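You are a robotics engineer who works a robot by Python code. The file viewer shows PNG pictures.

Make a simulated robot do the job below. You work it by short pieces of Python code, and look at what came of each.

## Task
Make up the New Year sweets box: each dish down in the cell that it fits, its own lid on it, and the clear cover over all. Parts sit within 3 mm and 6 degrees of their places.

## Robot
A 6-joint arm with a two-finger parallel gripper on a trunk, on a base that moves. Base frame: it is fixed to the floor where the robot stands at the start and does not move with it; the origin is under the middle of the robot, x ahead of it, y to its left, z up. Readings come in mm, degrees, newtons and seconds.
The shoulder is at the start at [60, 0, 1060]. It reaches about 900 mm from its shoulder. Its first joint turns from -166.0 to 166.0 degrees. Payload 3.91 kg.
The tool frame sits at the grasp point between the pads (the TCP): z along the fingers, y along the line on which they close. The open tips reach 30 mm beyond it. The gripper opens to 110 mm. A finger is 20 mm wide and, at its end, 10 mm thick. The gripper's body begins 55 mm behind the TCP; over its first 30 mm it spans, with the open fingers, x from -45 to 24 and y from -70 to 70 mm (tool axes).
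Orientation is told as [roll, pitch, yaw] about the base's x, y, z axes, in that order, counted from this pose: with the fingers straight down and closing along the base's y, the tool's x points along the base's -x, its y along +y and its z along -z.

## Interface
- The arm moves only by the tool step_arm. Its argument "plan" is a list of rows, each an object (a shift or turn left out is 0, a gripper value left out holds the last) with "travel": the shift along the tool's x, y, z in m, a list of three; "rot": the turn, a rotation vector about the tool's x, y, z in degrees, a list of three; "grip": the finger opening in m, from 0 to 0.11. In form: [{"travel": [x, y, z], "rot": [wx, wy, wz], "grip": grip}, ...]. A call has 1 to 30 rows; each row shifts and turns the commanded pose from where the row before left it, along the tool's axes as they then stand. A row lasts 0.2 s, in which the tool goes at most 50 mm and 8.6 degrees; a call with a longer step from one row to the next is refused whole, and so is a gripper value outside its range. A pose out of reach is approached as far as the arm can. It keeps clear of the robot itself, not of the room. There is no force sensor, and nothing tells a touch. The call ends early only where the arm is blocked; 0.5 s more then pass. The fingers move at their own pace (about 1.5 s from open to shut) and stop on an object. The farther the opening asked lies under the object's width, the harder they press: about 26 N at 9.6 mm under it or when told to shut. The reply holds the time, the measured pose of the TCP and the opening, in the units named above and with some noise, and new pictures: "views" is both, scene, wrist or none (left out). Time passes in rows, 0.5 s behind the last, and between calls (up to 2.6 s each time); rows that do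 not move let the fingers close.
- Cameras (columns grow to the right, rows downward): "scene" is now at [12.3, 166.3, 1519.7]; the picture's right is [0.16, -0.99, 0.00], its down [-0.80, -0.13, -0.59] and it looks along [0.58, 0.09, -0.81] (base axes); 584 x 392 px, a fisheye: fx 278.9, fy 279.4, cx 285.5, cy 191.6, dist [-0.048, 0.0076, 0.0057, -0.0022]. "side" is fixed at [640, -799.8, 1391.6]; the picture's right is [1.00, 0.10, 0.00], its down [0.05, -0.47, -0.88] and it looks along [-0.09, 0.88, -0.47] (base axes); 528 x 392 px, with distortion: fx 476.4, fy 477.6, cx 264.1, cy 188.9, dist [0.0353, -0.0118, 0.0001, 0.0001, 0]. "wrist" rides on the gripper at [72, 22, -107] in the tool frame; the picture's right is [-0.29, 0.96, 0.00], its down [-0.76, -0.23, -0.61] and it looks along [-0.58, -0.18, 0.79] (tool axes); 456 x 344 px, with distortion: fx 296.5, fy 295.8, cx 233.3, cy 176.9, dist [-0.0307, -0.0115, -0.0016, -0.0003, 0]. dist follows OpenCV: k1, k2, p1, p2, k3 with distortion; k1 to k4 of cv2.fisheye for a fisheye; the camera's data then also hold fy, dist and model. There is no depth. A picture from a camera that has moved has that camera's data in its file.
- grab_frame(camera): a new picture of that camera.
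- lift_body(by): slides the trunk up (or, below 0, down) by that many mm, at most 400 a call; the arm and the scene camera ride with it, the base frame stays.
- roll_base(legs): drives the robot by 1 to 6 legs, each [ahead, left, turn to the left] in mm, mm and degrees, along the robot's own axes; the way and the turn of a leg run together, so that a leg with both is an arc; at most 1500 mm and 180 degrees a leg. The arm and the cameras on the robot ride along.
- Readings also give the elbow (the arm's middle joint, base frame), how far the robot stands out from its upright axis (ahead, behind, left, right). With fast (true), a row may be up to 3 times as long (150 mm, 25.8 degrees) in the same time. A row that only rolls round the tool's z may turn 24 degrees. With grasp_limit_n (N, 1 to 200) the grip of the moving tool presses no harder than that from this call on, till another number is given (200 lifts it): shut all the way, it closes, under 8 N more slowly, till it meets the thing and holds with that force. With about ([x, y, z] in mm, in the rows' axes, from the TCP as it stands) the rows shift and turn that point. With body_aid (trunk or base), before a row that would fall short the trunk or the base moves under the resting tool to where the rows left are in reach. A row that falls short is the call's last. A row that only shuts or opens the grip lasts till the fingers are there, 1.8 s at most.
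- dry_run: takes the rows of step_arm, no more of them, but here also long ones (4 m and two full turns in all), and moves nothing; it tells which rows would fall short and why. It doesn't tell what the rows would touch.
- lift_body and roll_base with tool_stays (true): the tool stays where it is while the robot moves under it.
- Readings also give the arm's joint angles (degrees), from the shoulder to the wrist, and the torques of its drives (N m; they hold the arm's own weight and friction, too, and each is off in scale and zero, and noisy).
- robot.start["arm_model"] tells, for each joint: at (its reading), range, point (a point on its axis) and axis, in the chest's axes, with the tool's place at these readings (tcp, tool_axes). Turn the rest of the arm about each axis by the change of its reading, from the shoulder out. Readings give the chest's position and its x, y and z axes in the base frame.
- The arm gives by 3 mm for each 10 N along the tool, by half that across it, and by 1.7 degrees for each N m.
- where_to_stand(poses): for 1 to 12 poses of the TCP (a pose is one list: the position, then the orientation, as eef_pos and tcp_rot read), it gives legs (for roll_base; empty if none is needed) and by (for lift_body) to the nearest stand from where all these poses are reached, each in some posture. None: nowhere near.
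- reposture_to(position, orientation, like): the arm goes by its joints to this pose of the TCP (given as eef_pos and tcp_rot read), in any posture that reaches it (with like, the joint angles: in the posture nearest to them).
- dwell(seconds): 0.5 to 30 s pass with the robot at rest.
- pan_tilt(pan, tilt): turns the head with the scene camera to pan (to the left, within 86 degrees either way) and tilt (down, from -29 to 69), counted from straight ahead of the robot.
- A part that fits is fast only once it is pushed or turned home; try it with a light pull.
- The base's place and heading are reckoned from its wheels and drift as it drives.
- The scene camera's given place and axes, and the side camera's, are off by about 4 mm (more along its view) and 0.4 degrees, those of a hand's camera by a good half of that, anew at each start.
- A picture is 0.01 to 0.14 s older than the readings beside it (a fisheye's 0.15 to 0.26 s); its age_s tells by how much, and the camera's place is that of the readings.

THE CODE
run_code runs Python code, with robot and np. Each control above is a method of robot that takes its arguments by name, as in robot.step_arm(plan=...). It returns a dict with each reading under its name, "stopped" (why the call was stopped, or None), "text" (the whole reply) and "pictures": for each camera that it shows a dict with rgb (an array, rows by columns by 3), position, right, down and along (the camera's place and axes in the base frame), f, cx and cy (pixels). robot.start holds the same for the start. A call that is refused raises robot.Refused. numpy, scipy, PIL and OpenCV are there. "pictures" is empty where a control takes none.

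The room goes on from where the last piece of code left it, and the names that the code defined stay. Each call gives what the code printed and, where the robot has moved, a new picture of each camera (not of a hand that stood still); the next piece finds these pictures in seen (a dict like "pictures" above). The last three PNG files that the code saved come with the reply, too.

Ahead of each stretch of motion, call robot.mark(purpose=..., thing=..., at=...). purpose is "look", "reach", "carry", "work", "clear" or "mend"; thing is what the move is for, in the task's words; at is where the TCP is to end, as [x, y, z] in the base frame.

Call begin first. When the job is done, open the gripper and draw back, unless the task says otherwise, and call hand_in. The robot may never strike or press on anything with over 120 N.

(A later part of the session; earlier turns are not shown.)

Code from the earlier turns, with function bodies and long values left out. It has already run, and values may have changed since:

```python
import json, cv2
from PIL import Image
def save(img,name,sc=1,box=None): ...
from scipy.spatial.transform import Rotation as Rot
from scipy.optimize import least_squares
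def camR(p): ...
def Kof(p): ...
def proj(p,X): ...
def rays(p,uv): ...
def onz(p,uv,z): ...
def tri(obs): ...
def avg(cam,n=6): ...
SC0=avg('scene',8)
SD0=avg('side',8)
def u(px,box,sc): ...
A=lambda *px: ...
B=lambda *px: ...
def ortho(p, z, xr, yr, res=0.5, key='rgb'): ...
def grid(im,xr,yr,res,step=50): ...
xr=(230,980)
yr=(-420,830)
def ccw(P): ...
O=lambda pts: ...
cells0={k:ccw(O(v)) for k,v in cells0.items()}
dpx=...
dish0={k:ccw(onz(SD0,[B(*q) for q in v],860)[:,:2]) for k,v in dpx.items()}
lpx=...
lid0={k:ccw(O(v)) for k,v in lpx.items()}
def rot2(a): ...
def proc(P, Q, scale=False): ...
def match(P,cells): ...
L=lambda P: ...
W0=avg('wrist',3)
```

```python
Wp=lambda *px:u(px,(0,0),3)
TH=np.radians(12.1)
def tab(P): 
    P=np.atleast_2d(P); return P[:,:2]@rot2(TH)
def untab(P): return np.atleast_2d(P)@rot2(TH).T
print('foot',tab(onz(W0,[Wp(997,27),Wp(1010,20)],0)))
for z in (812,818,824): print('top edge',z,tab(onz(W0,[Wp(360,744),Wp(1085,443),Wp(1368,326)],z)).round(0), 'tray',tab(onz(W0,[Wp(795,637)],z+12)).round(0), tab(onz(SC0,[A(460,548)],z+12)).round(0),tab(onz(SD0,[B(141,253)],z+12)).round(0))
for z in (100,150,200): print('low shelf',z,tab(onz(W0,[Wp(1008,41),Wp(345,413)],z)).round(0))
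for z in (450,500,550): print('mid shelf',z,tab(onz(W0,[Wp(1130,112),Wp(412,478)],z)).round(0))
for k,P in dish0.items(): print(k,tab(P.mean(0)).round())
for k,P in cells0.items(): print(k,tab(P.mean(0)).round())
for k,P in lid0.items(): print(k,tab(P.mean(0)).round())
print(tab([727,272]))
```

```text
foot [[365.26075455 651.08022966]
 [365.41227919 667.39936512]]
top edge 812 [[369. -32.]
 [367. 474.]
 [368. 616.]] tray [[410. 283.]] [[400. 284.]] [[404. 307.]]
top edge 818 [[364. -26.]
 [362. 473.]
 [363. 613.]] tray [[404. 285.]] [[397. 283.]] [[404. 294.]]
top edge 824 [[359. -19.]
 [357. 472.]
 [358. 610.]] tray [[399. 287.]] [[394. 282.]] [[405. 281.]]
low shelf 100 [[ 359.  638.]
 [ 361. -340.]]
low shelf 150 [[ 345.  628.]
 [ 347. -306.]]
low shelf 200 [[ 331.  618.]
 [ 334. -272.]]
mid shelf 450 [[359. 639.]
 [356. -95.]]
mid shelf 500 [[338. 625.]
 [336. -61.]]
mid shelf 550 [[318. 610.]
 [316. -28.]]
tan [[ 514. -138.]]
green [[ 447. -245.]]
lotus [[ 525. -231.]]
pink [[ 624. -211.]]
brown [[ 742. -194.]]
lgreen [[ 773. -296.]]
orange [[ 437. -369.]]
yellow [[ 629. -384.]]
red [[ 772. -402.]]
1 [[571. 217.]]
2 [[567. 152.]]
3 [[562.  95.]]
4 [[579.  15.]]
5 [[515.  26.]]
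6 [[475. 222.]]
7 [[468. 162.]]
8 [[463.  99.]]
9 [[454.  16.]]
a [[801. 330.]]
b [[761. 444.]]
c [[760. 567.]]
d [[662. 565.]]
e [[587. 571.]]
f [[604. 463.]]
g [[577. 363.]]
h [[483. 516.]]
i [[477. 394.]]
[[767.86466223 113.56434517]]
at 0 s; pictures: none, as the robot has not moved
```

```python
import itertools
D2C={'tan':2,'green':3,'lotus':8,'pink':7,'brown':1,'lgreen':5,'orange':4,'yellow':9,'red':6}
L2C={'a':4,'b':3,'c':7,'d':1,'e':2,'f':6,'g':5,'h':8,'i':9}
# order the vertices like those of the cell
for k,c in D2C.items():
    m=[x for x in match(dish0[k],cells0) if x[1]==c][0]; dish0[k]=np.roll(dish0[k],-m[2],0)
for k,c in L2C.items():
    m=[x for x in match(lid0[k],cells0) if x[1]==c][0]; lid0[k]=np.roll(lid0[k],-m[2],0)
def centroid(P):
    Q=np.roll(P,-1,0); cr=P[:,0]*Q[:,1]-P[:,1]*Q[:,0]; return ((P+Q)*cr[:,None]).sum(0)/(3*cr.sum())
def wrap(a): return (a+180)%360-180
def pdist(P,X):
    # signed distance of points X to convex ccw polygon (neg inside)
    X=np.atleast_2d(X); return np.array([-cv2.pointPolygonTest(P.astype(np.float32),(float(x[0]),float(x[1])),True) for x in X])
def pinch(P,i,off=0):
    a,b=P[i],P[(i+1)%4]; l=np.linalg.norm(b-a); t=(b-a)/l; n=np.array([t[1],-t[0]]); c=centroid(P)
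    s_=np.clip((c-a)@t+off,18,l-18); g=a+t*s_
    return g,t,n,(g-c)@n,(g-c)@t,l
stand=untab([50,-243])[0]; SH=stand+[60,0]; print(stand)
def fing(g,t,n): return np.array([g+t*a+n*b for a in(-10,0,10) for b in (8,14,20)])
opts={}
for k,c in D2C.items():
    opts[k]=[]
    for i in range(4):
        g,t,n,arm,off,l=pinch(dish0[k],i); g2,t2,n2,*_=pinch(cells0[c],i)
        if l<45: continue
        b1=[j for j in dish0 if j!=k and pdist(dish0[j],fing(g,t,n)).min()<5]
        b2=[j for j in dish0 if j!=k and pdist(cells0[D2C[j]],fing(g2,t2,n2)).min()<3]
        for side in (1,-1): # tool y = side * outward normal; side=1: dish lies on tool -y
            y1=np.degrees(np.arctan2(*(side*n)[::-1]))-90; y2=np.degrees(np.arctan2(*(side*n2)[::-1]))-90
            az1=np.degrees(np.arctan2(*(g-SH)[::-1])); az2=np.degrees(np.arctan2(*(g2-SH)[::-1]))
            q1=wrap(az1-y1); q2=wrap(az2-y2)
            o=dict(i=i,side=side,y1=az1-q1,y2=az2-q2,q1=q1,q2=q2,arm=arm,off=off,r1=np.linalg.norm(g-SH),r2=np.linalg.norm(g2-SH),b1=b1,b2=b2)
            opts[k].append(o)
            print(k,c,{a:(round(float(b)) if not isinstance(b,list) else b) for a,b in o.items()},'turn',round(o['y2']-o['y1']))
```

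```text
'side': 1, 'y1': 185, 'y2': 189, 'q1': -159, 'q2': -137, 'arm': 21, 'off': 0, 'r1': 412, 'r2': 595, 'b1': [], 'b2': ['green']} turn 4
tan 2 {'i': 1, 'side': -1, 'y1': 5, 'y2': 9, 'q1': 21, 'q2': 43, 'arm': 21, 'off': 0, 'r1': 412, 'r2': 595, 'b1': [], 'b2': ['green']} turn 4
tan 2 {'i': 3, 'side': 1, 'y1': -10, 'y2': -4, 'q1': 41, 'q2': 59, 'arm': 22, 'off': 0, 'r1': 433, 'r2': 632, 'b1': [], 'b2': ['brown']} turn 6
tan 2 {'i': 3, 'side': -1, 'y1': 170, 'y2': 176, 'q1': -139, 'q2': -121, 'arm': 22, 'off': 0, 'r1': 433, 'r2': 632, 'b1': [], 'b2': ['brown']} turn 6
green 3 {'i': 1, 'side': 1, 'y1': -74, 'y2': 169, 'q1': 90, 'q2': -120, 'arm': 19, 'off': 0, 'r1': 356, 'r2': 559, 'b1': [], 'b2': ['orange']} turn 243
green 3 {'i': 1, 'side': -1, 'y1': 106, 'y2': -11, 'q1': -90, 'q2': 60, 'arm': 19, 'off': 0, 'r1': 356, 'r2': 559, 'b1': [], 'b2': ['orange']} turn -117
green 3 {'i': 2, 'side': 1, 'y1': 41, 'y2': -77, 'q1': -20, 'q2': 125, 'arm': 38, 'off': 0, 'r1': 322, 'r2': 608, 'b1': [], 'b2': []} turn -119
green 3 {'i': 2, 'side': -1, 'y1': -139, 'y2': 103, 'q1': 160, 'q2': -55, 'arm': 38, 'off': 0, 'r1': 322, 'r2': 608, 'b1': [], 'b2': []} turn 241
green 3 {'i': 3, 'side': 1, 'y1': 128, 'y2': 9, 'q1': -115, 'q2': 42, 'arm': 21, 'off': 0, 'r1': 318, 'r2': 591, 'b1': [], 'b2': ['tan']} turn -119
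green 3 {'i': 3, 'side': -1, 'y1': -52, 'y2': 189, 'q1': 65, 'q2': -138, 'arm': 21, 'off': 0, 'r1': 318, 'r2': 591, 'b1': [], 'b2': ['tan']} turn 241
lotus 8 {'i': 1, 'side': 1, 'y1': -87, 'y2': 167, 'q1': 102, 'q2': -111, 'arm': 23, 'off': 0, 'r1': 438, 'r2': 480, 'b1': [], 'b2': ['yellow']} turn 254
lotus 8 {'i': 1, 'side': -1, 'y1': 93, 'y2': -13, 'q1': -78, 'q2': 69, 'arm': 23, 'off': 0, 'r1': 438, 'r2': 480, 'b1': [], 'b2': ['yellow']} turn -106
lotus 8 {'i': 2, 'side': 1, 'y1': 16, 'y2': -92, 'q1': 4, 'q2': 146, 'arm': 30, 'off': 0, 'r1': 417, 'r2': 520, 'b1': [], 'b2': ['green', 'lgreen']} turn -107
lotus 8 {'i': 2, 'side': -1, 'y1': 196, 'y2': 88, 'q1': -176, 'q2': -34, 'arm': 30, 'off': 0, 'r1': 417, 'r2': 520, 'b1': [], 'b2': ['green', 'lgreen']} turn -107
lotus 8 {'i': 3, 'side': 1, 'y1': 113, 'y2': 4, 'q1': -98, 'q2': 54, 'arm': 22, 'off': 0, 'r1': 394, 'r2': 523, 'b1': [], 'b2': ['pink']} turn -109
lotus 8 {'i': 3, 'side': -1, 'y1': -67, 'y2': 184, 'q1': 82, 'q2': -126, 'arm': 22, 'off': 0, 'r1': 394, 'r2': 523, 'b1': [], 'b2': ['pink']} turn 251
pink 7 {'i': 0, 'side': 1, 'y1': 2, 'y2': 105, 'q1': 19, 'q2': -40, 'arm': 37, 'off': -1, 'r1': 530, 'r2': 525, 'b1': [], 'b2': []} turn 103
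pink 7 {'i': 0, 'side': -1, 'y1': 182, 'y2': -75, 'q1': -161, 'q2': 140, 'arm': 37, 'off': -1, 'r1': 530, 'r2': 525, 'b1': [], 'b2': []} turn -257
pink 7 {'i': 1, 'side': 1, 'y1': 81, 'y2': 184, 'q1': -63, 'q2': -124, 'arm': 24, 'off': 0, 'r1': 497, 'r2': 529, 'b1': [], 'b2': ['lotus']} turn 103
pink 7 {'i': 1, 'side': -1, 'y1': -99, 'y2': 4, 'q1': 117, 'q2': 56, 'arm': 24, 'off': 0, 'r1': 497, 'r2': 529, 'b1': [], 'b2': ['lotus']} turn 103
pink 7 {'i': 3, 'side': 1, 'y1': -109, 'y2': -6, 'q1': 124, 'q2': 68, 'arm': 22, 'off': 0, 'r1': 537, 'r2': 573, 'b1': [], 'b2': ['red']} turn 103
pink 7 {'i': 3, 'side': -1, 'y1': 71, 'y2': 174, 'q1': -56, 'q2': -112, 'arm': 22, 'off': 0, 'r1': 537, 'r2': 573, 'b1': [], 'b2': ['red']} turn 103
brown 1 {'i': 1, 'side': 1, 'y1': -55, 'y2': 177, 'q1': 73, 'q2': -120, 'arm': 25, 'off': 0, 'r1': 661, 'r2': 638, 'b1': [], 'b2': ['tan']} turn 232
brown 1 {'i': 1, 'side': -1, 'y1': 125, 'y2': -3, 'q1': -107, 'q2': 60, 'arm': 25, 'off': 0, 'r1': 661, 'r2': 638, 'b1': [], 'b2': ['tan']} turn -128
brown 1 {'i': 2, 'side': 1, 'y1': 52, 'y2': -76, 'q1': -32, 'q2': 132, 'arm': 27, 'off': 0, 'r1': 622, 'r2': 682, 'b1': [], 'b2': []} turn -129
brown 1 {'i': 2, 'side': -1, 'y1': -128, 'y2': 104, 'q1': 148, 'q2': -48, 'arm': 27, 'off': 0, 'r1': 622, 'r2': 682, 'b1': [], 'b2': []} turn 231
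brown 1 {'i': 3, 'side': 1, 'y1': 146, 'y2': 16, 'q1': -130, 'q2': 44, 'arm': 28, 'off': 0, 'r1': 615, 'r2': 682, 'b1': [], 'b2': []} turn -130
brown 1 {'i': 3, 'side': -1, 'y1': -34, 'y2': 196, 'q1': 50, 'q2': -136, 'arm': 28, 'off': 0, 'r1': 615, 'r2': 682, 'b1': [], 'b2': []} turn 230
lgreen 5 {'i': 0, 'side': 1, 'y1': -7, 'y2': 89, 'q1': 17, 'q2': -41, 'arm': 19, 'off': 0, 'r1': 666, 'r2': 478, 'b1': [], 'b2': ['yellow']} turn 96
lgreen 5 {'i': 0, 'side': -1, 'y1': 173, 'y2': -91, 'q1': -163, 'q2': 139, 'arm': 19, 'off': 0, 'r1': 666, 'r2': 478, 'b1': [], 'b2': ['yellow']} turn -264
lgreen 5 {'i': 1, 'side': 1, 'y1': 96, 'y2': 197, 'q1': -87, 'q2': -155, 'arm': 44, 'off': 0, 'r1': 616, 'r2': 467, 'b1': [], 'b2': []} turn 101
lgreen 5 {'i': 1, 'side': -1, 'y1': -84, 'y2': 17, 'q1': 93, 'q2': 25, 'arm': 44, 'off': 0, 'r1': 616, 'r2': 467, 'b1': [], 'b2': []} turn 101
lgreen 5 {'i': 2, 'side': 1, 'y1': 187, 'y2': -81, 'q1': -180, 'q2': 126, 'arm': 20, 'off': 0, 'r1': 660, 'r2': 508, 'b1': [], 'b2': ['orange']} turn -268
lgreen 5 {'i': 2, 'side': -1, 'y1': 7, 'y2': 99, 'q1': 0, 'q2': -54, 'arm': 20, 'off': 0, 'r1': 660, 'r2': 508, 'b1': [], 'b2': ['orange']} turn 92
orange 4 {'i': 0, 'side': 1, 'y1': 14, 'y2': 100, 'q1': -17, 'q2': -56, 'arm': 25, 'off': 0, 'r1': 338, 'r2': 517, 'b1': [], 'b2': ['lgreen']} turn 86
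orange 4 {'i': 0, 'side': -1, 'y1': -166, 'y2': -80, 'q1': 163, 'q2': 124, 'arm': 25, 'off': 0, 'r1': 338, 'r2': 517, 'b1': [], 'b2': ['lgreen']} turn 86
orange 4 {'i': 1, 'side': 1, 'y1': 106, 'y2': 195, 'q1': -115, 'q2': -157, 'arm': 34, 'off': 0, 'r1': 315, 'r2': 525, 'b1': [], 'b2': []} turn 89
orange 4 {'i': 1, 'side': -1, 'y1': -74, 'y2': 15, 'q1': 65, 'q2': 23, 'arm': 34, 'off': 0, 'r1': 315, 'r2': 525, 'b1': [], 'b2': []} turn 89
orange 4 {'i': 2, 'side': 1, 'y1': -164, 'y2': -77, 'q1': 153, 'q2': 118, 'arm': 29, 'off': 0, 'r1': 359, 'r2': 568, 'b1': [], 'b2': []} turn 87
orange 4 {'i': 2, 'side': -1, 'y1': 16, 'y2': 103, 'q1': -27, 'q2': -62, 'arm': 29, 'off': 0, 'r1': 359, 'r2': 568, 'b1': [], 'b2': []} turn 87
orange 4 {'i': 3, 'side': 1, 'y1': -102, 'y2': -13, 'q1': 96, 'q2': 57, 'arm': 31, 'off': 2, 'r1': 378, 'r2': 569, 'b1': [], 'b2': ['green']} turn 90
orange 4 {'i': 3, 'side': -1, 'y1': 78, 'y2': 167, 'q1': -84, 'q2': -123, 'arm': 31, 'off': 2, 'r1': 378, 'r2': 569, 'b1': [], 'b2': ['green']} turn 90
yellow 9 {'i': 0, 'side': 1, 'y1': 20, 'y2': 102, 'q1': -19, 'q2': -50, 'arm': 19, 'off': 0, 'r1': 532, 'r2': 426, 'b1': [], 'b2': []} turn 82
yellow 9 {'i': 0, 'side': -1, 'y1': -160, 'y2': -78, 'q1': 161, 'q2': 130, 'arm': 19, 'off': 0, 'r1': 532, 'r2': 426, 'b1': [], 'b2': []} turn 82
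yellow 9 {'i': 2, 'side': 1, 'y1': -175, 'y2': -91, 'q1': 171, 'q2': 140, 'arm': 22, 'off': 0, 'r1': 542, 'r2': 456, 'b1': [], 'b2': ['lgreen']} turn 84
yellow 9 {'i': 2, 'side': -1, 'y1': 5, 'y2': 89, 'q1': -9, 'q2': -40, 'arm': 22, 'off': 0, 'r1': 542, 'r2': 456, 'b1': [], 'b2': ['lgreen']} turn 84
yellow 9 {'i': 3, 'side': 1, 'y1': -100, 'y2': -14, 'q1': 98, 'q2': 67, 'arm': 35, 'off': 4, 'r1': 574, 'r2': 475, 'b1': [], 'b2': ['lotus']} turn 86
yellow 9 {'i': 3, 'side': -1, 'y1': 80, 'y2': 166, 'q1': -82, 'q2': -113, 'arm': 35, 'off': 4, 'r1': 574, 'r2': 475, 'b1': [], 'b2': ['lotus']} turn 86
red 6 {'i': 1, 'side': 1, 'y1': -16, 'y2': 175, 'q1': 17, 'q2': -112, 'arm': 21, 'off': 0, 'r1': 679, 'r2': 585, 'b1': [], 'b2': ['pink']} turn 191
red 6 {'i': 1, 'side': -1, 'y1': 164, 'y2': -5, 'q1': -163, 'q2': 68, 'arm': 21, 'off': 0, 'r1': 679, 'r2': 585, 'b1': [], 'b2': ['pink']} turn -169
red 6 {'i': 2, 'side': 1, 'y1': 76, 'y2': -93, 'q1': -75, 'q2': 154, 'arm': 42, 'off': 0, 'r1': 632, 'r2': 624, 'b1': [], 'b2': ['brown']} turn -169
red 6 {'i': 2, 'side': -1, 'y1': -104, 'y2': 87, 'q1': 105, 'q2': -26, 'arm': 42, 'off': 0, 'r1': 632, 'r2': 624, 'b1': [], 'b2': ['brown']} turn 191
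red 6 {'i': 3, 'side': 1, 'y1': -178, 'y2': 13, 'q1': 176, 'q2': 53, 'arm': 20, 'off': 0, 'r1': 674, 'r2': 622, 'b1': [], 'b2': []} turn 191
red 6 {'i': 3, 'side': -1, 'y1': 2, 'y2': 193, 'q1': -4, 'q2': -127, 'arm': 20, 'off': 0, 'r1': 674, 'r2': 622, 'b1': [], 'b2': []} turn 191
at 0 s; pictures: none, as the robot has not moved
```

```python
R0=np.diag([-1.,1,-1])
def Rrpy(r): return Rot.from_euler('xyz',r,degrees=True).as_matrix()@R0
LOG=[]
def show(r): print({k:r[k] for k in ['t','stopped','eef_pos','tcp_rot','finger_gap','joint angles','robot x, y, heading','chest position'] if k in r})
st=untab([46,-240])[0]; print(st)
robot.mark(purpose='reach',thing='dishes on the tray',at=[35.5+st[0],398+st[1],1106])
r=robot.roll_base(legs=[[float(st[0]),float(st[1]),0]]); show(r); LOG.append(r)
p=robot.grab_frame(camera='wrist')['pictures']['wrist']; print(p['position'],p['right'],p['along'])
print(r['text'])
```

```text
[  95.28648399 -225.02552293]
{'t': 1.9, 'stopped': None, 'eef_pos': [131.6, 168.5, 1105.5], 'tcp_rot': [-0.2, 0.0, 0.1], 'finger_gap': 110.1, 'joint angles': [-93.4, 16.8, 0.0, 86.4, 0.0, 76.9, 93.4], 'robot x, y, heading': [100.1, -227.2, 0.5], 'chest position': [97.5, -227.5, 1060.0]}
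[  59.2  189.8 1211.1] [ 0.2872  0.9579 -0.0025] [ 0.5824 -0.1767 -0.7935]
t: 1.9
eef_pos: [131.6, 168.5, 1105.5]
tcp_rot: [-0.2, 0.0, 0.1]
finger_gap: 110.1
joint angles: [-93.4, 16.8, 0.0, 86.4, 0.0, 76.9, 93.4]
joint torques: [-0.51, -10.3, -1.25, -5.88, 0.02, 0.14, 0.19]
elbow: [152.4, -152.7, 1419.6]
trunk travel left (down, up): [-500.0, 90.0]
robot x, y, heading: [100.1, -227.2, 0.5]
stands out: [296.0, 296.0, 468.0, 296.0]
chest position: [97.5, -227.5, 1060.0]
chest axes: [[1.0, 0.0038, 0.0004], [-0.0038, 1.0, -0.0015], [-0.0005, 0.0015, 1.0]]
head pan, tilt: [9.1, 54.2]
at 2 s; pictures: scene, wrist, side
```

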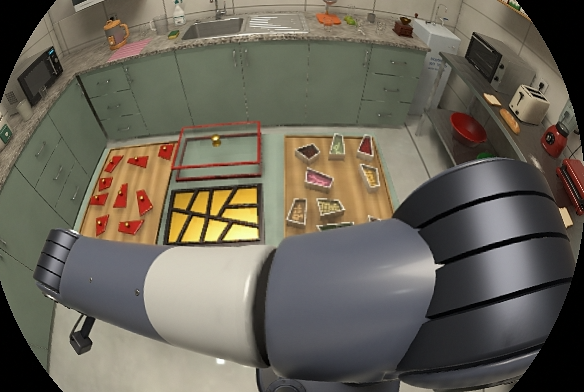

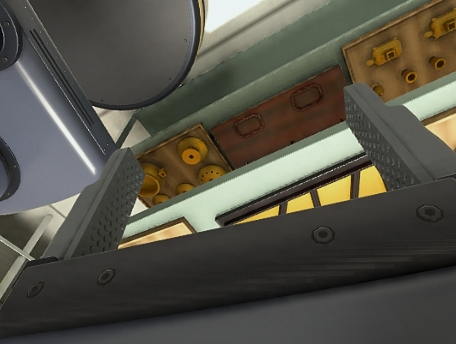

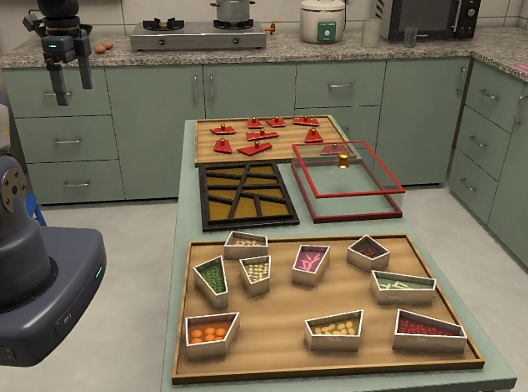

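```python
SC1=avg('scene',4); W1=avg('wrist',2)
def Rq(q):
    # q=[x,y,z,yaw,tx,ty]; tx,ty: lean about the tool's own x and y (deg)
    return Rot.from_euler('z',q[3],degrees=True).as_matrix()@R0@Rot.from_rotvec([q[4],q[5],0],degrees=True).as_matrix()
def Q(x,y,z,yaw,tx=0,ty=0): return np.array([x,y,z,yaw,tx,ty],float)
class S: pass
S.q=Q(131.3,168.0,1105.3,0.1); S.grip=110.
def path(keys,acc=14.):
    # keys: list of dict(q=, v= mm/row on the way to it, r= corner radius, g= grip at it)
    pts=[np.r_[S.q,S.grip]]; vs=[]; rs=[0]
    for k in keys:
        pts.append(np.r_[k['q'],k.get('g',pts[-1][6])]); vs.append(k.get('v',46.)); rs.append(k.get('r',0))
    pts=np.array(pts); dense=[pts[0]]; dv=[vs[0]]
    def ln(a,b): return max(np.linalg.norm((b-a)[:3]),np.linalg.norm((b-a)[3:6])*46/8.2,1e-6)
    cur=pts[0]
    for i in range(1,len(pts)):
        if i<len(pts)-1 and rs[i]>0:
            l0=ln(pts[i-1],pts[i]); l1=ln(pts[i],pts[i+1])
            a=pts[i]+(pts[i-1]-pts[i])*min(rs[i]/l0,0.5 if i>1 else 0.9); b=pts[i]+(pts[i+1]-pts[i])*min(rs[i]/l1,0.5 if i<len(pts)-2 else 0.9)
            for t in np.linspace(0,1,101)[1:]: dense.append(cur+(a-cur)*t); dv.append(vs[i-1])
            for t in np.linspace(0,1,61)[1:]: dense.append((1-t)**2*a+2*t*(1-t)*pts[i]+t*t*b); dv.append(vs[i-1]*(1-t)+vs[i]*t)
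            cur=b
        else:
            for t in np.linspace(0,1,101)[1:]: dense.append(cur+(pts[i]-cur)*t); dv.append(vs[i-1])
            cur=pts[i]
    dense=np.array(dense); dv=np.array(dv,float)
    ds=np.array([ln(a,b) for a,b in zip(dense[:-1],dense[1:])])
    v=dv.copy(); v[0]=v[-1]=1.0
    for i in range(1,len(v)): v[i]=min(v[i],np.sqrt(v[i-1]**2+2*acc*ds[i-1]))
    for i in range(len(v)-2,-1,-1): v[i]=min(v[i],np.sqrt(v[i+1]**2+2*acc*ds[i]))
    T=np.r_[0,np.cumsum(ds/((v[1:]+v[:-1])/2))]; n=max(1,int(np.ceil(T[-1])))
    tt=np.linspace(0,T[-1],n+1)
    return np.array([np.interp(tt,T,dense[:,j]) for j in range(7)]).T
def rows_of(P):
    rows=[]
    for a,b in zip(P[:-1],P[1:]):
        Ra=Rq(a); Rb=Rq(b)
        rows.append({'travel':[float(x) for x in Ra.T@(b[:3]-a[:3])/1000],'rot':[float(x) for x in Rot.from_matrix(Ra.T@Rb).as_rotvec(degrees=True)],'grip':float(np.clip(b[6]/1000,0,0.11))})
    return rows
VIEWS={}
def go(keys,name=None,extra=[],dry=False,acc=14.,navg=2,**kw):
    P=path(keys,acc); rows=rows_of(P)+list(extra)
    if dry:
        print(len(rows),robot.dry_run(plan=rows[:30])['text']); return
    for i in range(0,len(rows),30):
        r=robot.step_arm(plan=rows[i:i+30],**kw)
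        if r['stopped']: print('STOPPED',r['text']); S.last=r; return r
    S.q=P[-1][:6].copy(); S.grip=rows[-1].get('grip',P[-1][6]/1000)*1000; S.last=r
    return after(r,name,len(rows),navg)
def after(r,name,n=0,navg=2):
    r['cmd']=S.q.copy(); LOG.append(r)
    print(name,'rows',n,'t',r['t'],'cmd',S.q.round(1),'meas',r['eef_pos'],r['tcp_rot'],'gap',r['finger_gap'],'q',r['joint angles'],'chest',r['chest position'])
    if name:
        p=avg('wrist',navg); p['r']=r; p['cmd']=S.q.copy(); VIEWS[name]=p
        Rc=Rq(S.q); print('   cam in cmd tool frame',(Rc.T@(p['position']-S.q[:3])).round(1),(Rc.T@p['along']).round(4),(Rc.T@p['right']).round(4))
    return r
robot.mark(purpose='reach',thing='tan dish, by way of the box',at=[400,190,1025])
go([dict(q=Q(400,190,1025,12))],'box1',navg=4)
save(VIEWS['box1']['rgb'],'a.png',3)
```

```text
box1 rows 10 t 5.1 cmd [ 400.  190. 1025.   12.    0.    0.] meas [401.3, 188.8, 1025.8] [-0.2, -0.3, 11.9] gap 110.1 q [-59.5, 34.0, 0.0, 76.8, -0.3, 69.2, 48.0] chest [97.5, -229.0, 1059.2]
   cam in cmd tool frame [  72.5   20.  -108. ] [-0.5851 -0.181   0.7905] [-0.2923  0.9563  0.0025]
at 5 s; pictures: scene, wrist, side, a.png
```

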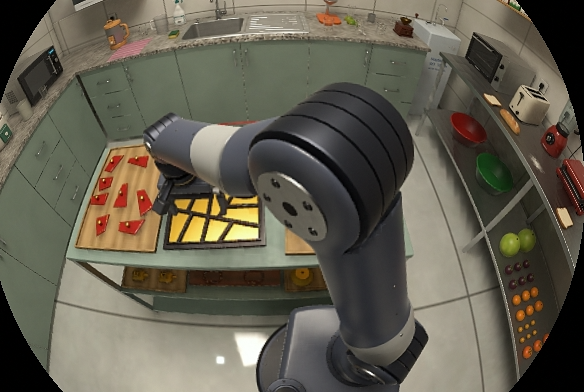

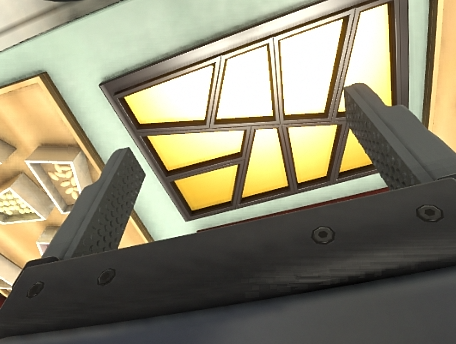

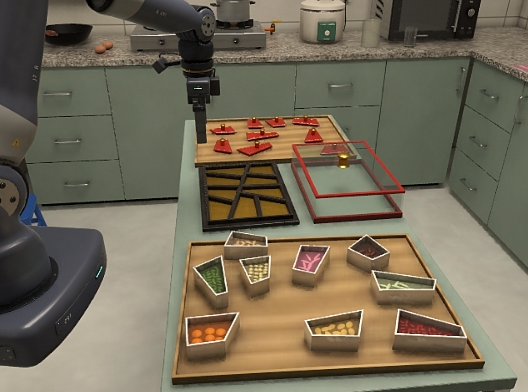

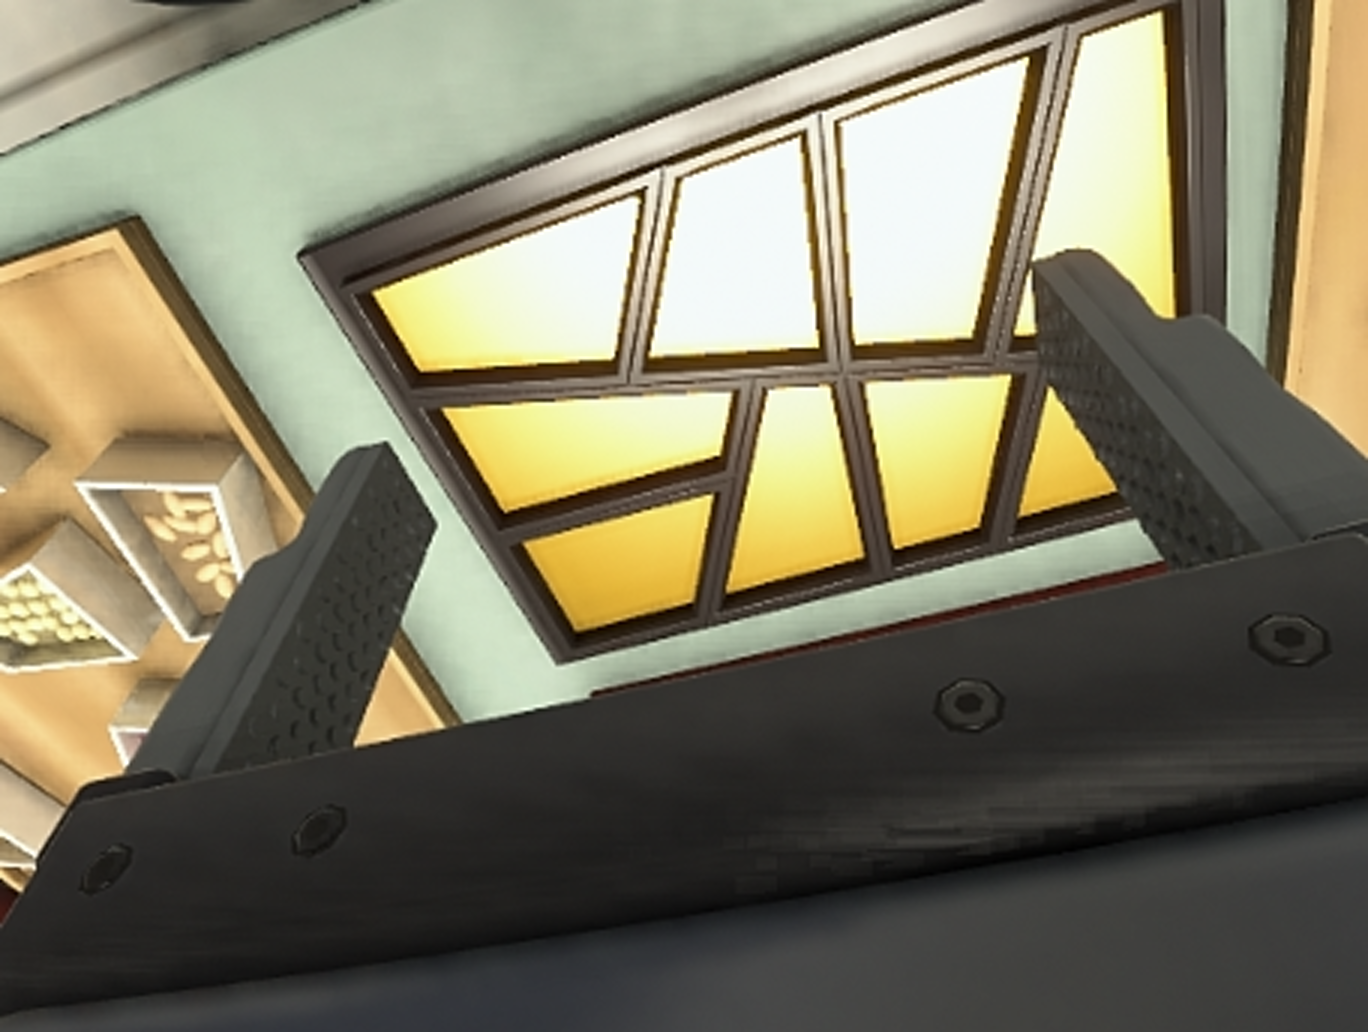

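```python
V=VIEWS['box1']
xr=(320,640);yr=(20,400)
Image.fromarray(grid(ortho(V,834,xr,yr,0.28),xr,yr,0.28)).save('a.png')
save(V['rgb'],'b.png',8,(190,20,360,200))
Rt=Rrpy([-0.15,-0.15,12]); 
for sy in(1,-1):
    for sx in (1,-1):
        Xt=np.array([10*sx,55*sy,30.]); X=V['position']+Rt@(Xt-[72,22,-107]); print(Xt,(proj(V,X)[0]+.5)*3)
print([q['position'] for q in V['all']])
```

```text
[10. 55. 30.] [1018.17574116  251.45696506]
[-10.  55.  30.] [1028.47902348  361.80109108]
[ 10. -55.  30.] [391.57853231 427.44493357]
[-10. -55.  30.] [442.9163445  513.43171286]
[array([ 324.9,  194.5, 1133. ]), array([ 324.9,  194.5, 1133. ]), array([ 324.9,  194.5, 1133. ]), array([ 324.9,  194.5, 1133. ])]
at 5 s; pictures: a.png, b.png
```

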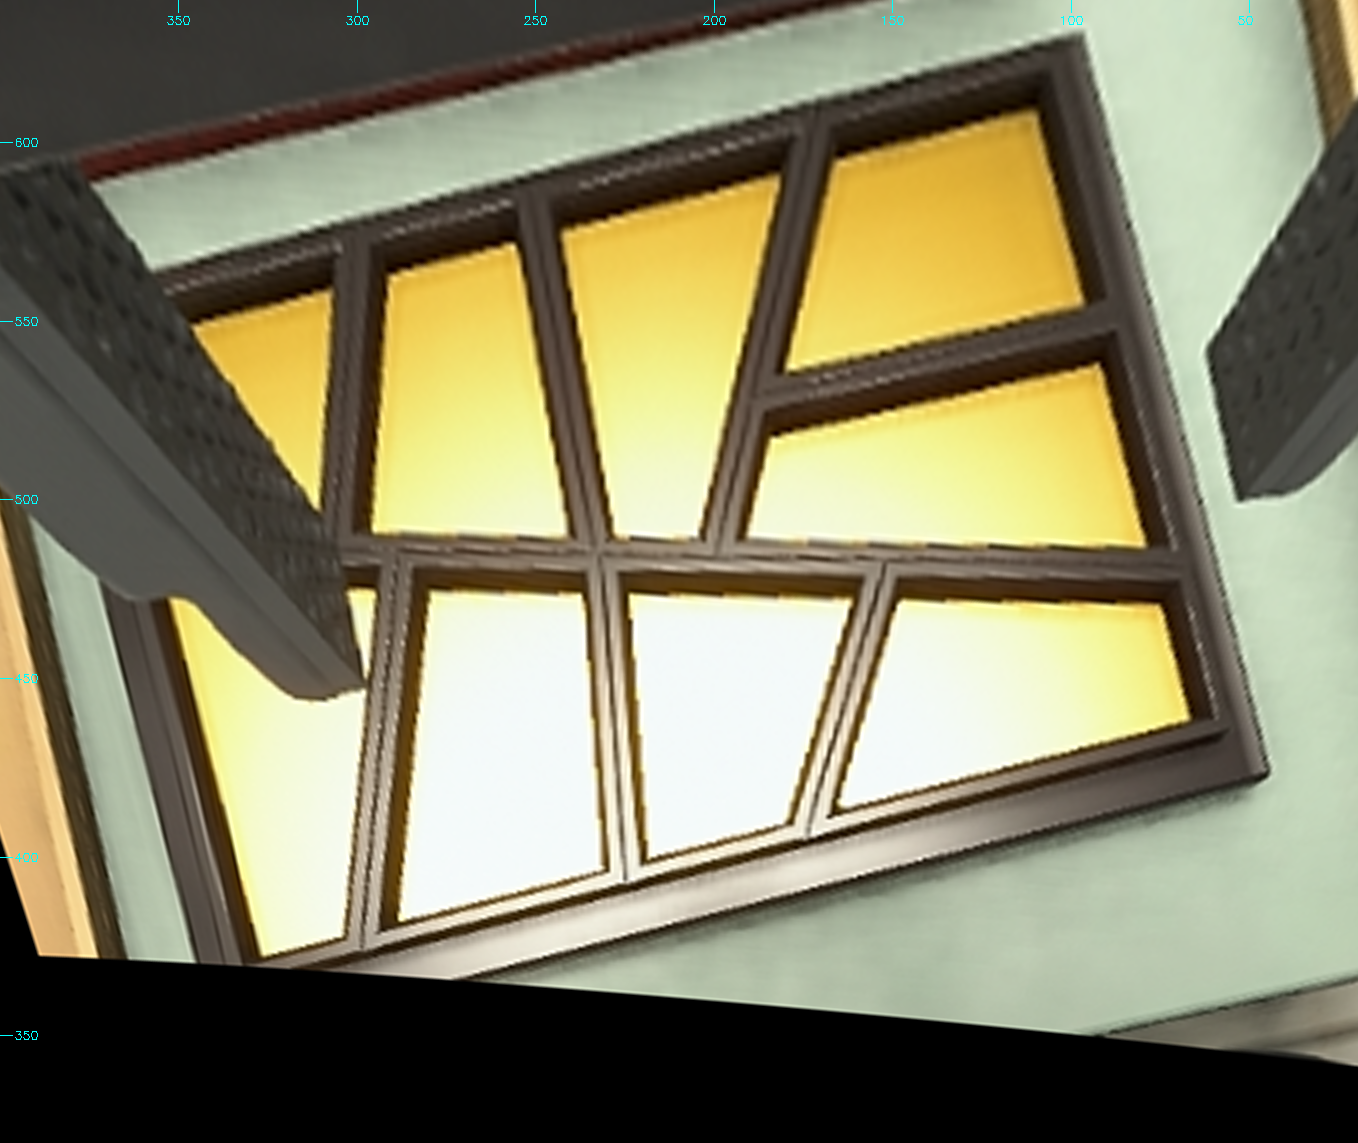

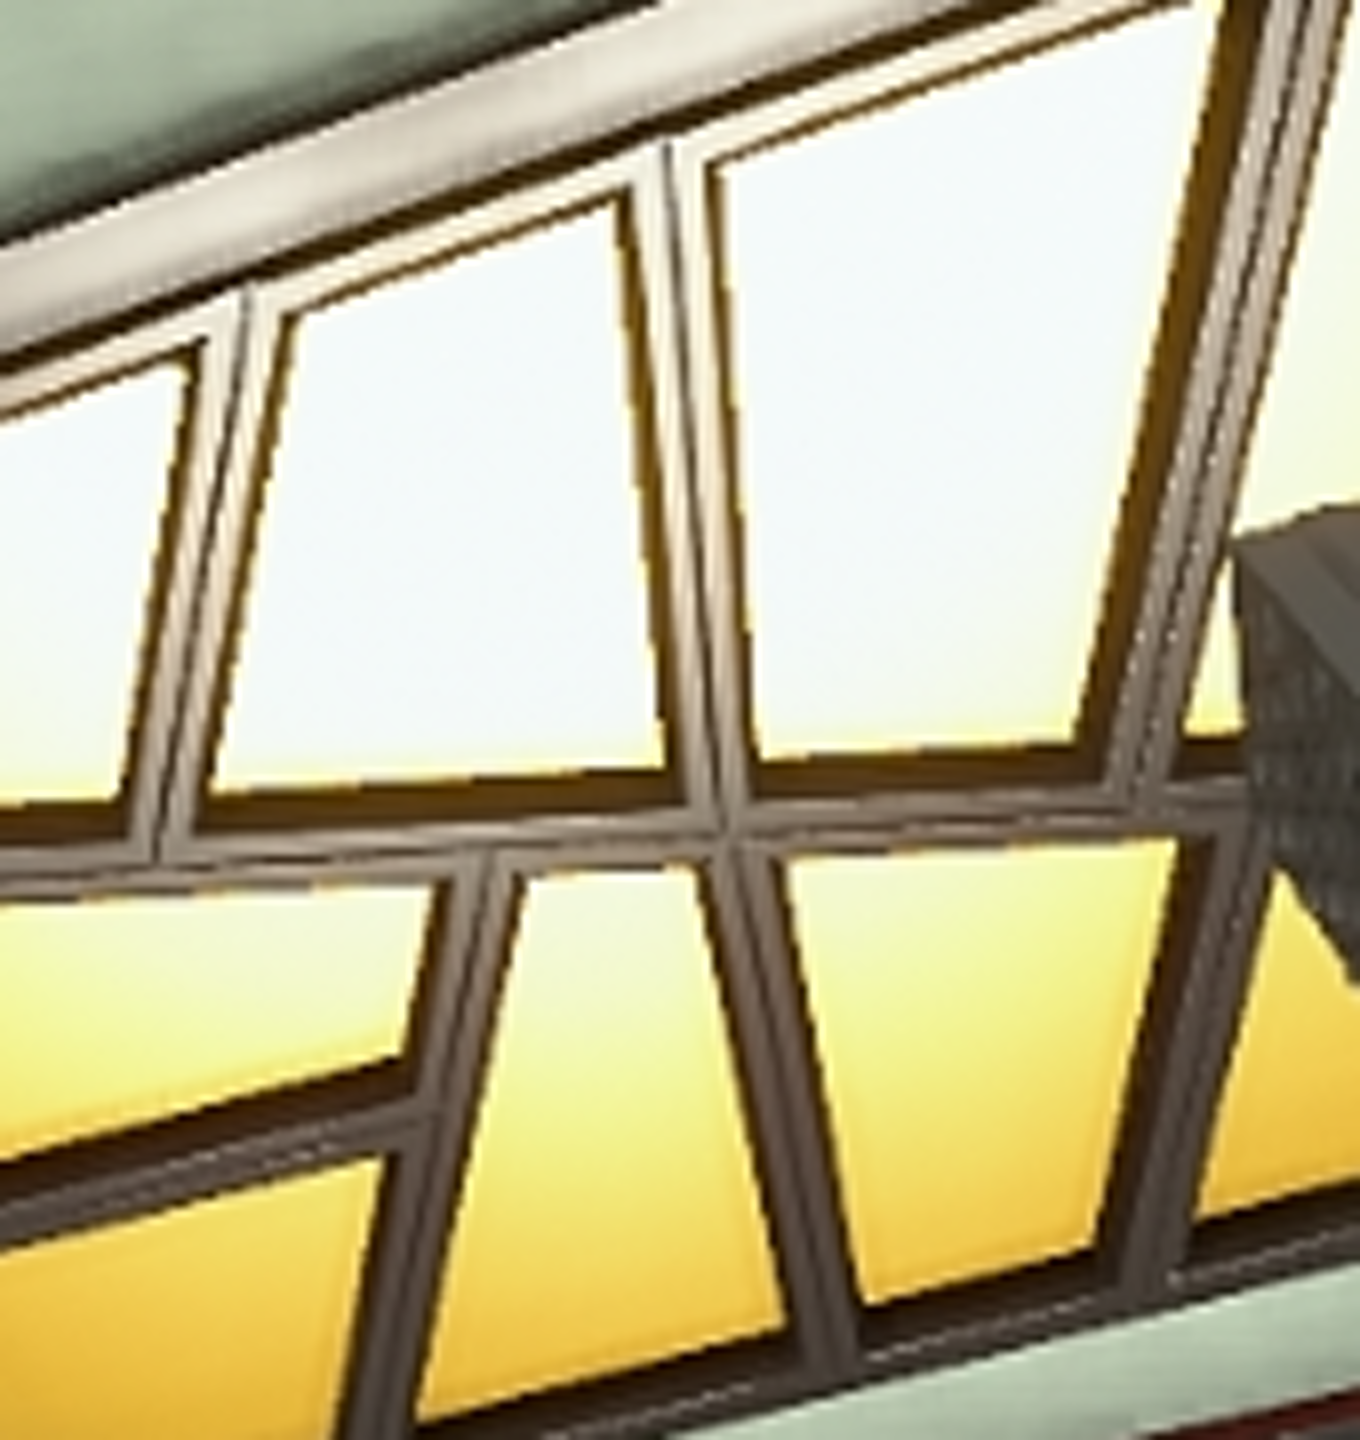

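```python
robot.mark(purpose='reach',thing='tan dish',at=[490,0,990])
go([dict(q=Q(490,0,990,0))],'tan_a',navg=4)
save(VIEWS['tan_a']['rgb'],'a.png',3)
```

```text
tan_a rows 8 t 7.1 cmd [490.   0. 990.   0.   0.   0.] meas [491.9, 0.6, 992.3] [-0.1, 0.3, 0.2] gap 110.1 q [-34.1, 26.4, 0.0, 95.2, 0.2, 58.6, 34.0] chest [97.6, -229.4, 1059.2]
   cam in cmd tool frame [  70.5   22.5 -107.8] [-0.5792 -0.1747  0.7963] [-0.2858  0.9583  0.0024]
at 7 s; pictures: scene, wrist, side, a.png
```

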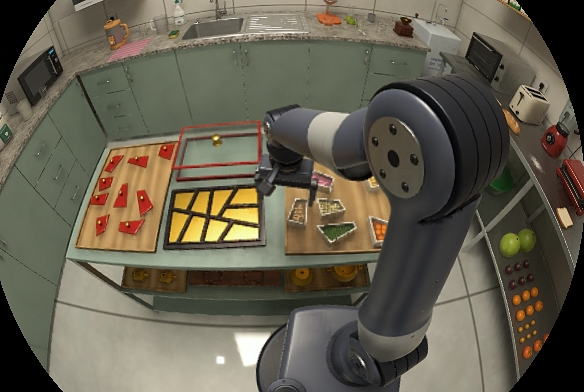

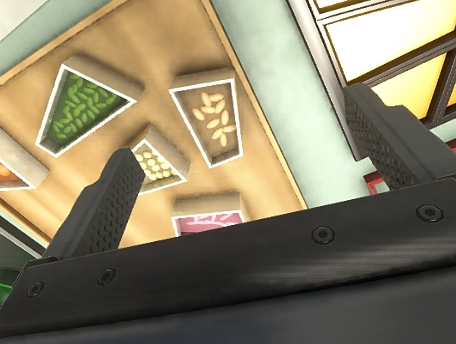

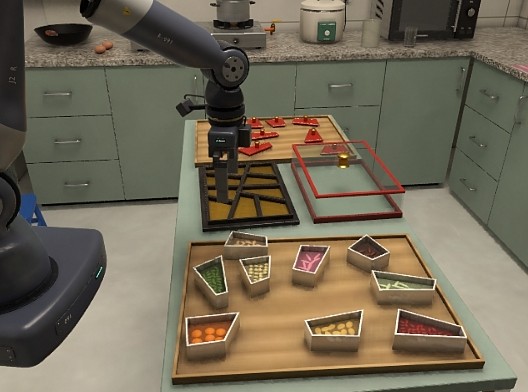

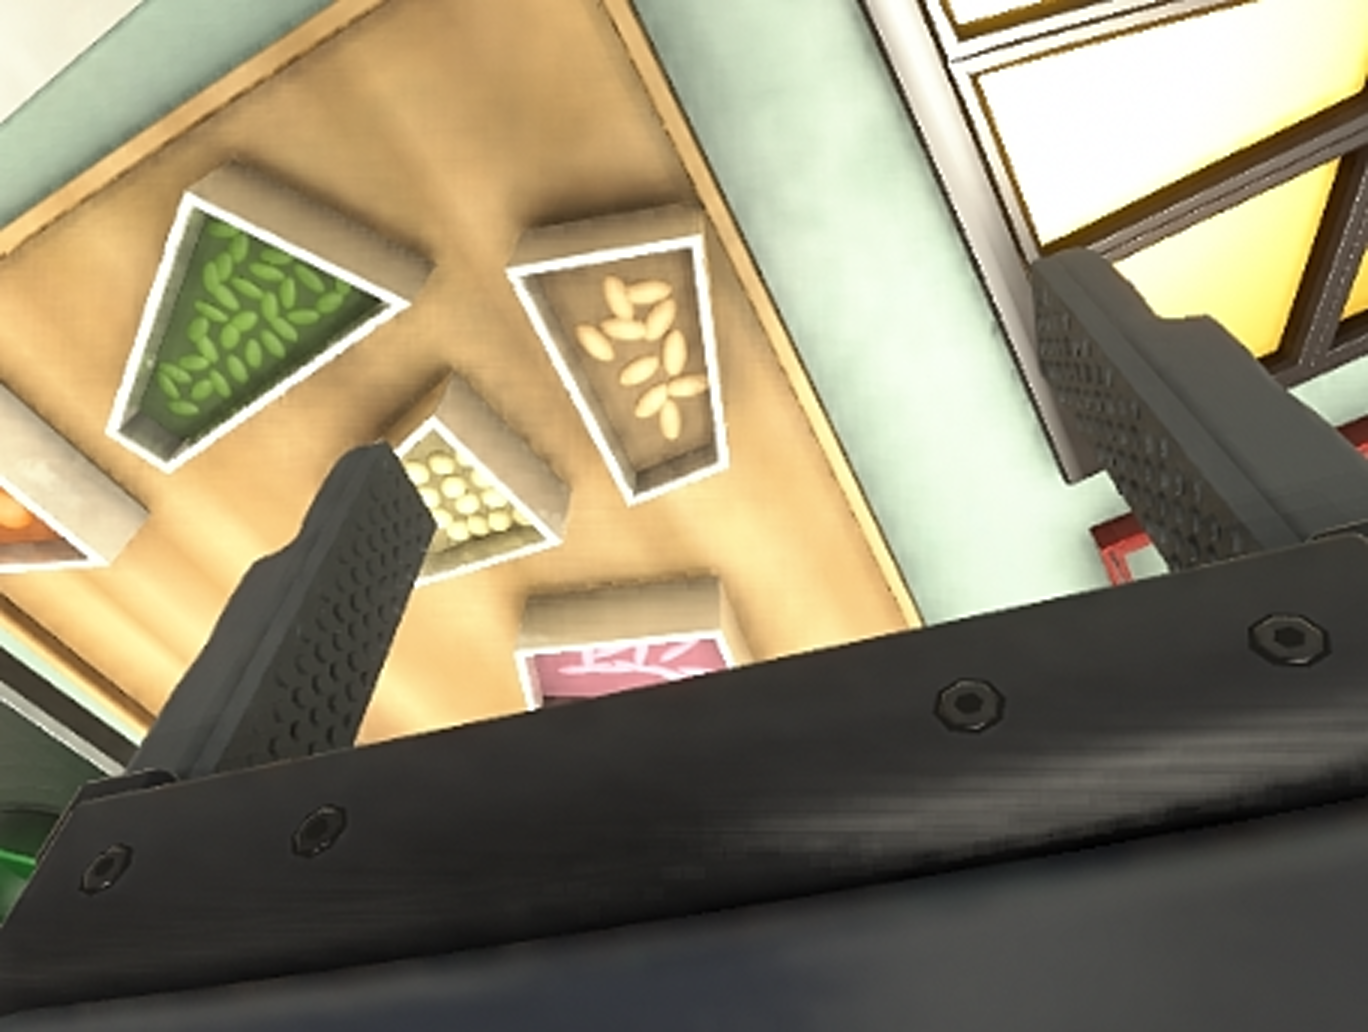

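```python
from scipy.ndimage import map_coordinates, gaussian_filter1d
O2=lambda c,r:np.array([640-0.28*r,400-0.28*c])
LN0={'M':((340,550),(1180,565)),'F1':((357,240),(338,540)),'F2':((533,200),(596,550)),'F3':((817,120),(718,550)),'F4':((760,395),(1120,310)),
'N1':((398,560),(360,950)),'N2':((600,560),(626,882)),'N3':((885,565),(808,838)),'near':((360,950),(1232,733)),'right':((1232,733),(1062,55)),'far':((1062,55),(165,275)),'left':((155,600),(243,965))}
def line(a,b):
    t=(b-a)/np.linalg.norm(b-a); n=np.array([t[1],-t[0]]); return np.r_[n,n@a]
def isect(l,m): return np.linalg.solve(np.array([l[:2],m[:2]]),[l[2],m[2]])
LW={k:line(O2(*a),O2(*b)) for k,(a,b) in LN0.items()}
cs=np.array([isect(LW[a],LW[b]) for a,b in [('near','right'),('right','far'),('far','left'),('left','near')]]); bc=cs.mean(0)
bth=np.arctan2(*(cs[1]-cs[0]+cs[2]-cs[3])[::-1]); print(bc,np.degrees(bth),L(cs))
PAR={}  # name -> array
PAR['box']=np.r_[bc,bth]; PAR['half']=np.array([L(cs)[0]/2,L(cs)[1]/2]); PAR['zf']=np.array([824.]); PAR['hf']=np.array([10.]); PAR['w']=np.array([4.])
DIV=['M','F1','F2','F3','F4','N1','N2','N3']
for k in DIV:
    a,b=[(O2(*q)-bc)@rot2(bth) for q in LN0[k]]; l=line(a,b); PAR['L'+k]=np.array([np.arctan2(l[1],l[0]),l[2]])
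def blines(P):
    d={k:np.array([np.cos(P['L'+k][0]),np.sin(P['L'+k][0]),P['L'+k][1]]) for k in DIV}
    hx,hy=P['half']; d['near']=np.array([-1,0,hx]); d['far']=np.array([1,0,hx]); d['left']=np.array([0,1,hy]); d['right']=np.array([0,-1,hy]); return d
CL={}; bl=blines(PAR)
for c,Pq in cells0.items():
    Pb=(Pq+[4,3]-bc)@rot2(bth); cc=Pb.mean(0); CL[c]=[]
    for i in range(4):
        a,b=Pb[i],Pb[(i+1)%4]; k=min(bl,key=lambda k:abs(bl[k][:2]@a-bl[k][2])+abs(bl[k][:2]@b-bl[k][2]))
        CL[c].append((k,1 if bl[k][:2]@cc-bl[k][2]<0 else -1))
print(CL)
def cell_local(P,c,off=None,bl=None):
    bl=bl or blines(P); off=P['w'][0] if off is None else off
    ls=[bl[k]*s_-np.array([0,0,off]) for k,s_ in CL[c]]
    out=np.empty((4,2))
    for i in range(4):
        l,m=ls[i-1],ls[i]; det=l[0]*m[1]-l[1]*m[0]; out[i]=((l[2]*m[1]-l[1]*m[2])/det,(l[0]*m[2]-l[2]*m[0])/det)
    return out
def place2(Pl,pose): return Pl@rot2(pose[2]).T+pose[:2]
def cell_w(P,c,off=None): return place2(cell_local(P,c,off),P['box'])
def offs(Pq,d):
    ls=[line(Pq[i],Pq[(i+1)%4])+[0,0,d] for i in range(4)]; return np.array([isect(ls[i-1],ls[i]) for i in range(4)])
def z3(Pq,z): return np.c_[Pq,np.full(len(Pq),z)]
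# gripper mask in the wrist picture
HE_R=(Rrpy([-0.1,0.05,0.05]).T@camR(W0).T)   # columns: camera axes in tool
def toolcam(pos,Rm): 
    p={k:W0[k] for k in ('f','fy','cx','cy','dist','model')}; p.update(position=np.array(pos,float),right=Rm[:,0],down=Rm[:,1],along=Rm[:,2]); return p
tips=np.array([[10,55,30],[10,-55,30],[-10,-55,30.]]); tipuv=np.array([Wp(1032,263),Wp(386,441),Wp(437,524)])
f=least_squares(lambda x:(proj(toolcam(x,HE_R),tips)-tipuv).ravel(),[72,22,-107.]); print('camera in tool from the fingertips',f.x,f.fun.round(2))
TC=toolcam(f.x,HE_R)
def gmask(gap,grow=3):
    m=np.zeros((344,456),np.uint8)
    cv2.fillPoly(m,[np.array([[0,300],[27,262],[60,256],[118,247],[250,221],[390,189],[456,175],[456,344],[0,344]])],1)
    for s_ in(1,-1):
        for (z0,z1,th) in[(30,8,10.5),(8,-55,20)]:
            X=[[x,s_*(gap/2+y),z] for x in(-10,10) for y in(0,th) for z in(z0,z1)]
            cv2.fillConvexPoly(m,cv2.convexHull(proj(TC,X).round().astype(np.int32)),1)
    return cv2.dilate(m,np.ones((2*grow+1,2*grow+1),np.uint8))>0
im=VIEWS['tan_a']['rgb'].copy(); im[gmask(110,0)]//=2; im[gmask(110,0),0]+=90; save(im,'a.png',2)
```

```text
[495.67558265 216.4748802 ] 13.814908321838413 [196. 283. 197. 284.]
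{1: [('M', 1), ('F1', -1), ('far', 1), ('left', 1)], 2: [('M', 1), ('F2', -1), ('far', 1), ('F1', 1)], 3: [('M', 1), ('F3', -1), ('far', 1), ('N2', 1)], 4: [('F4', 1), ('right', 1), ('far', 1), ('F3', 1)], 5: [('M', 1), ('right', 1), ('F4', -1), ('F3', 1)], 6: [('near', 1), ('N1', -1), ('M', -1), ('left', 1)], 7: [('near', 1), ('N2', -1), ('M', -1), ('N1', 1)], 8: [('near', 1), ('N3', -1), ('M', -1), ('F2', 1)], 9: [('near', 1), ('right', 1), ('M', -1), ('N3', 1)]}
camera in tool from the fingertips [  71.74580872   21.02105336 -102.1582197 ] [-0.43 -0.9  -0.07 -0.16  0.6   1.28]
at 7 s; pictures: a.png
```

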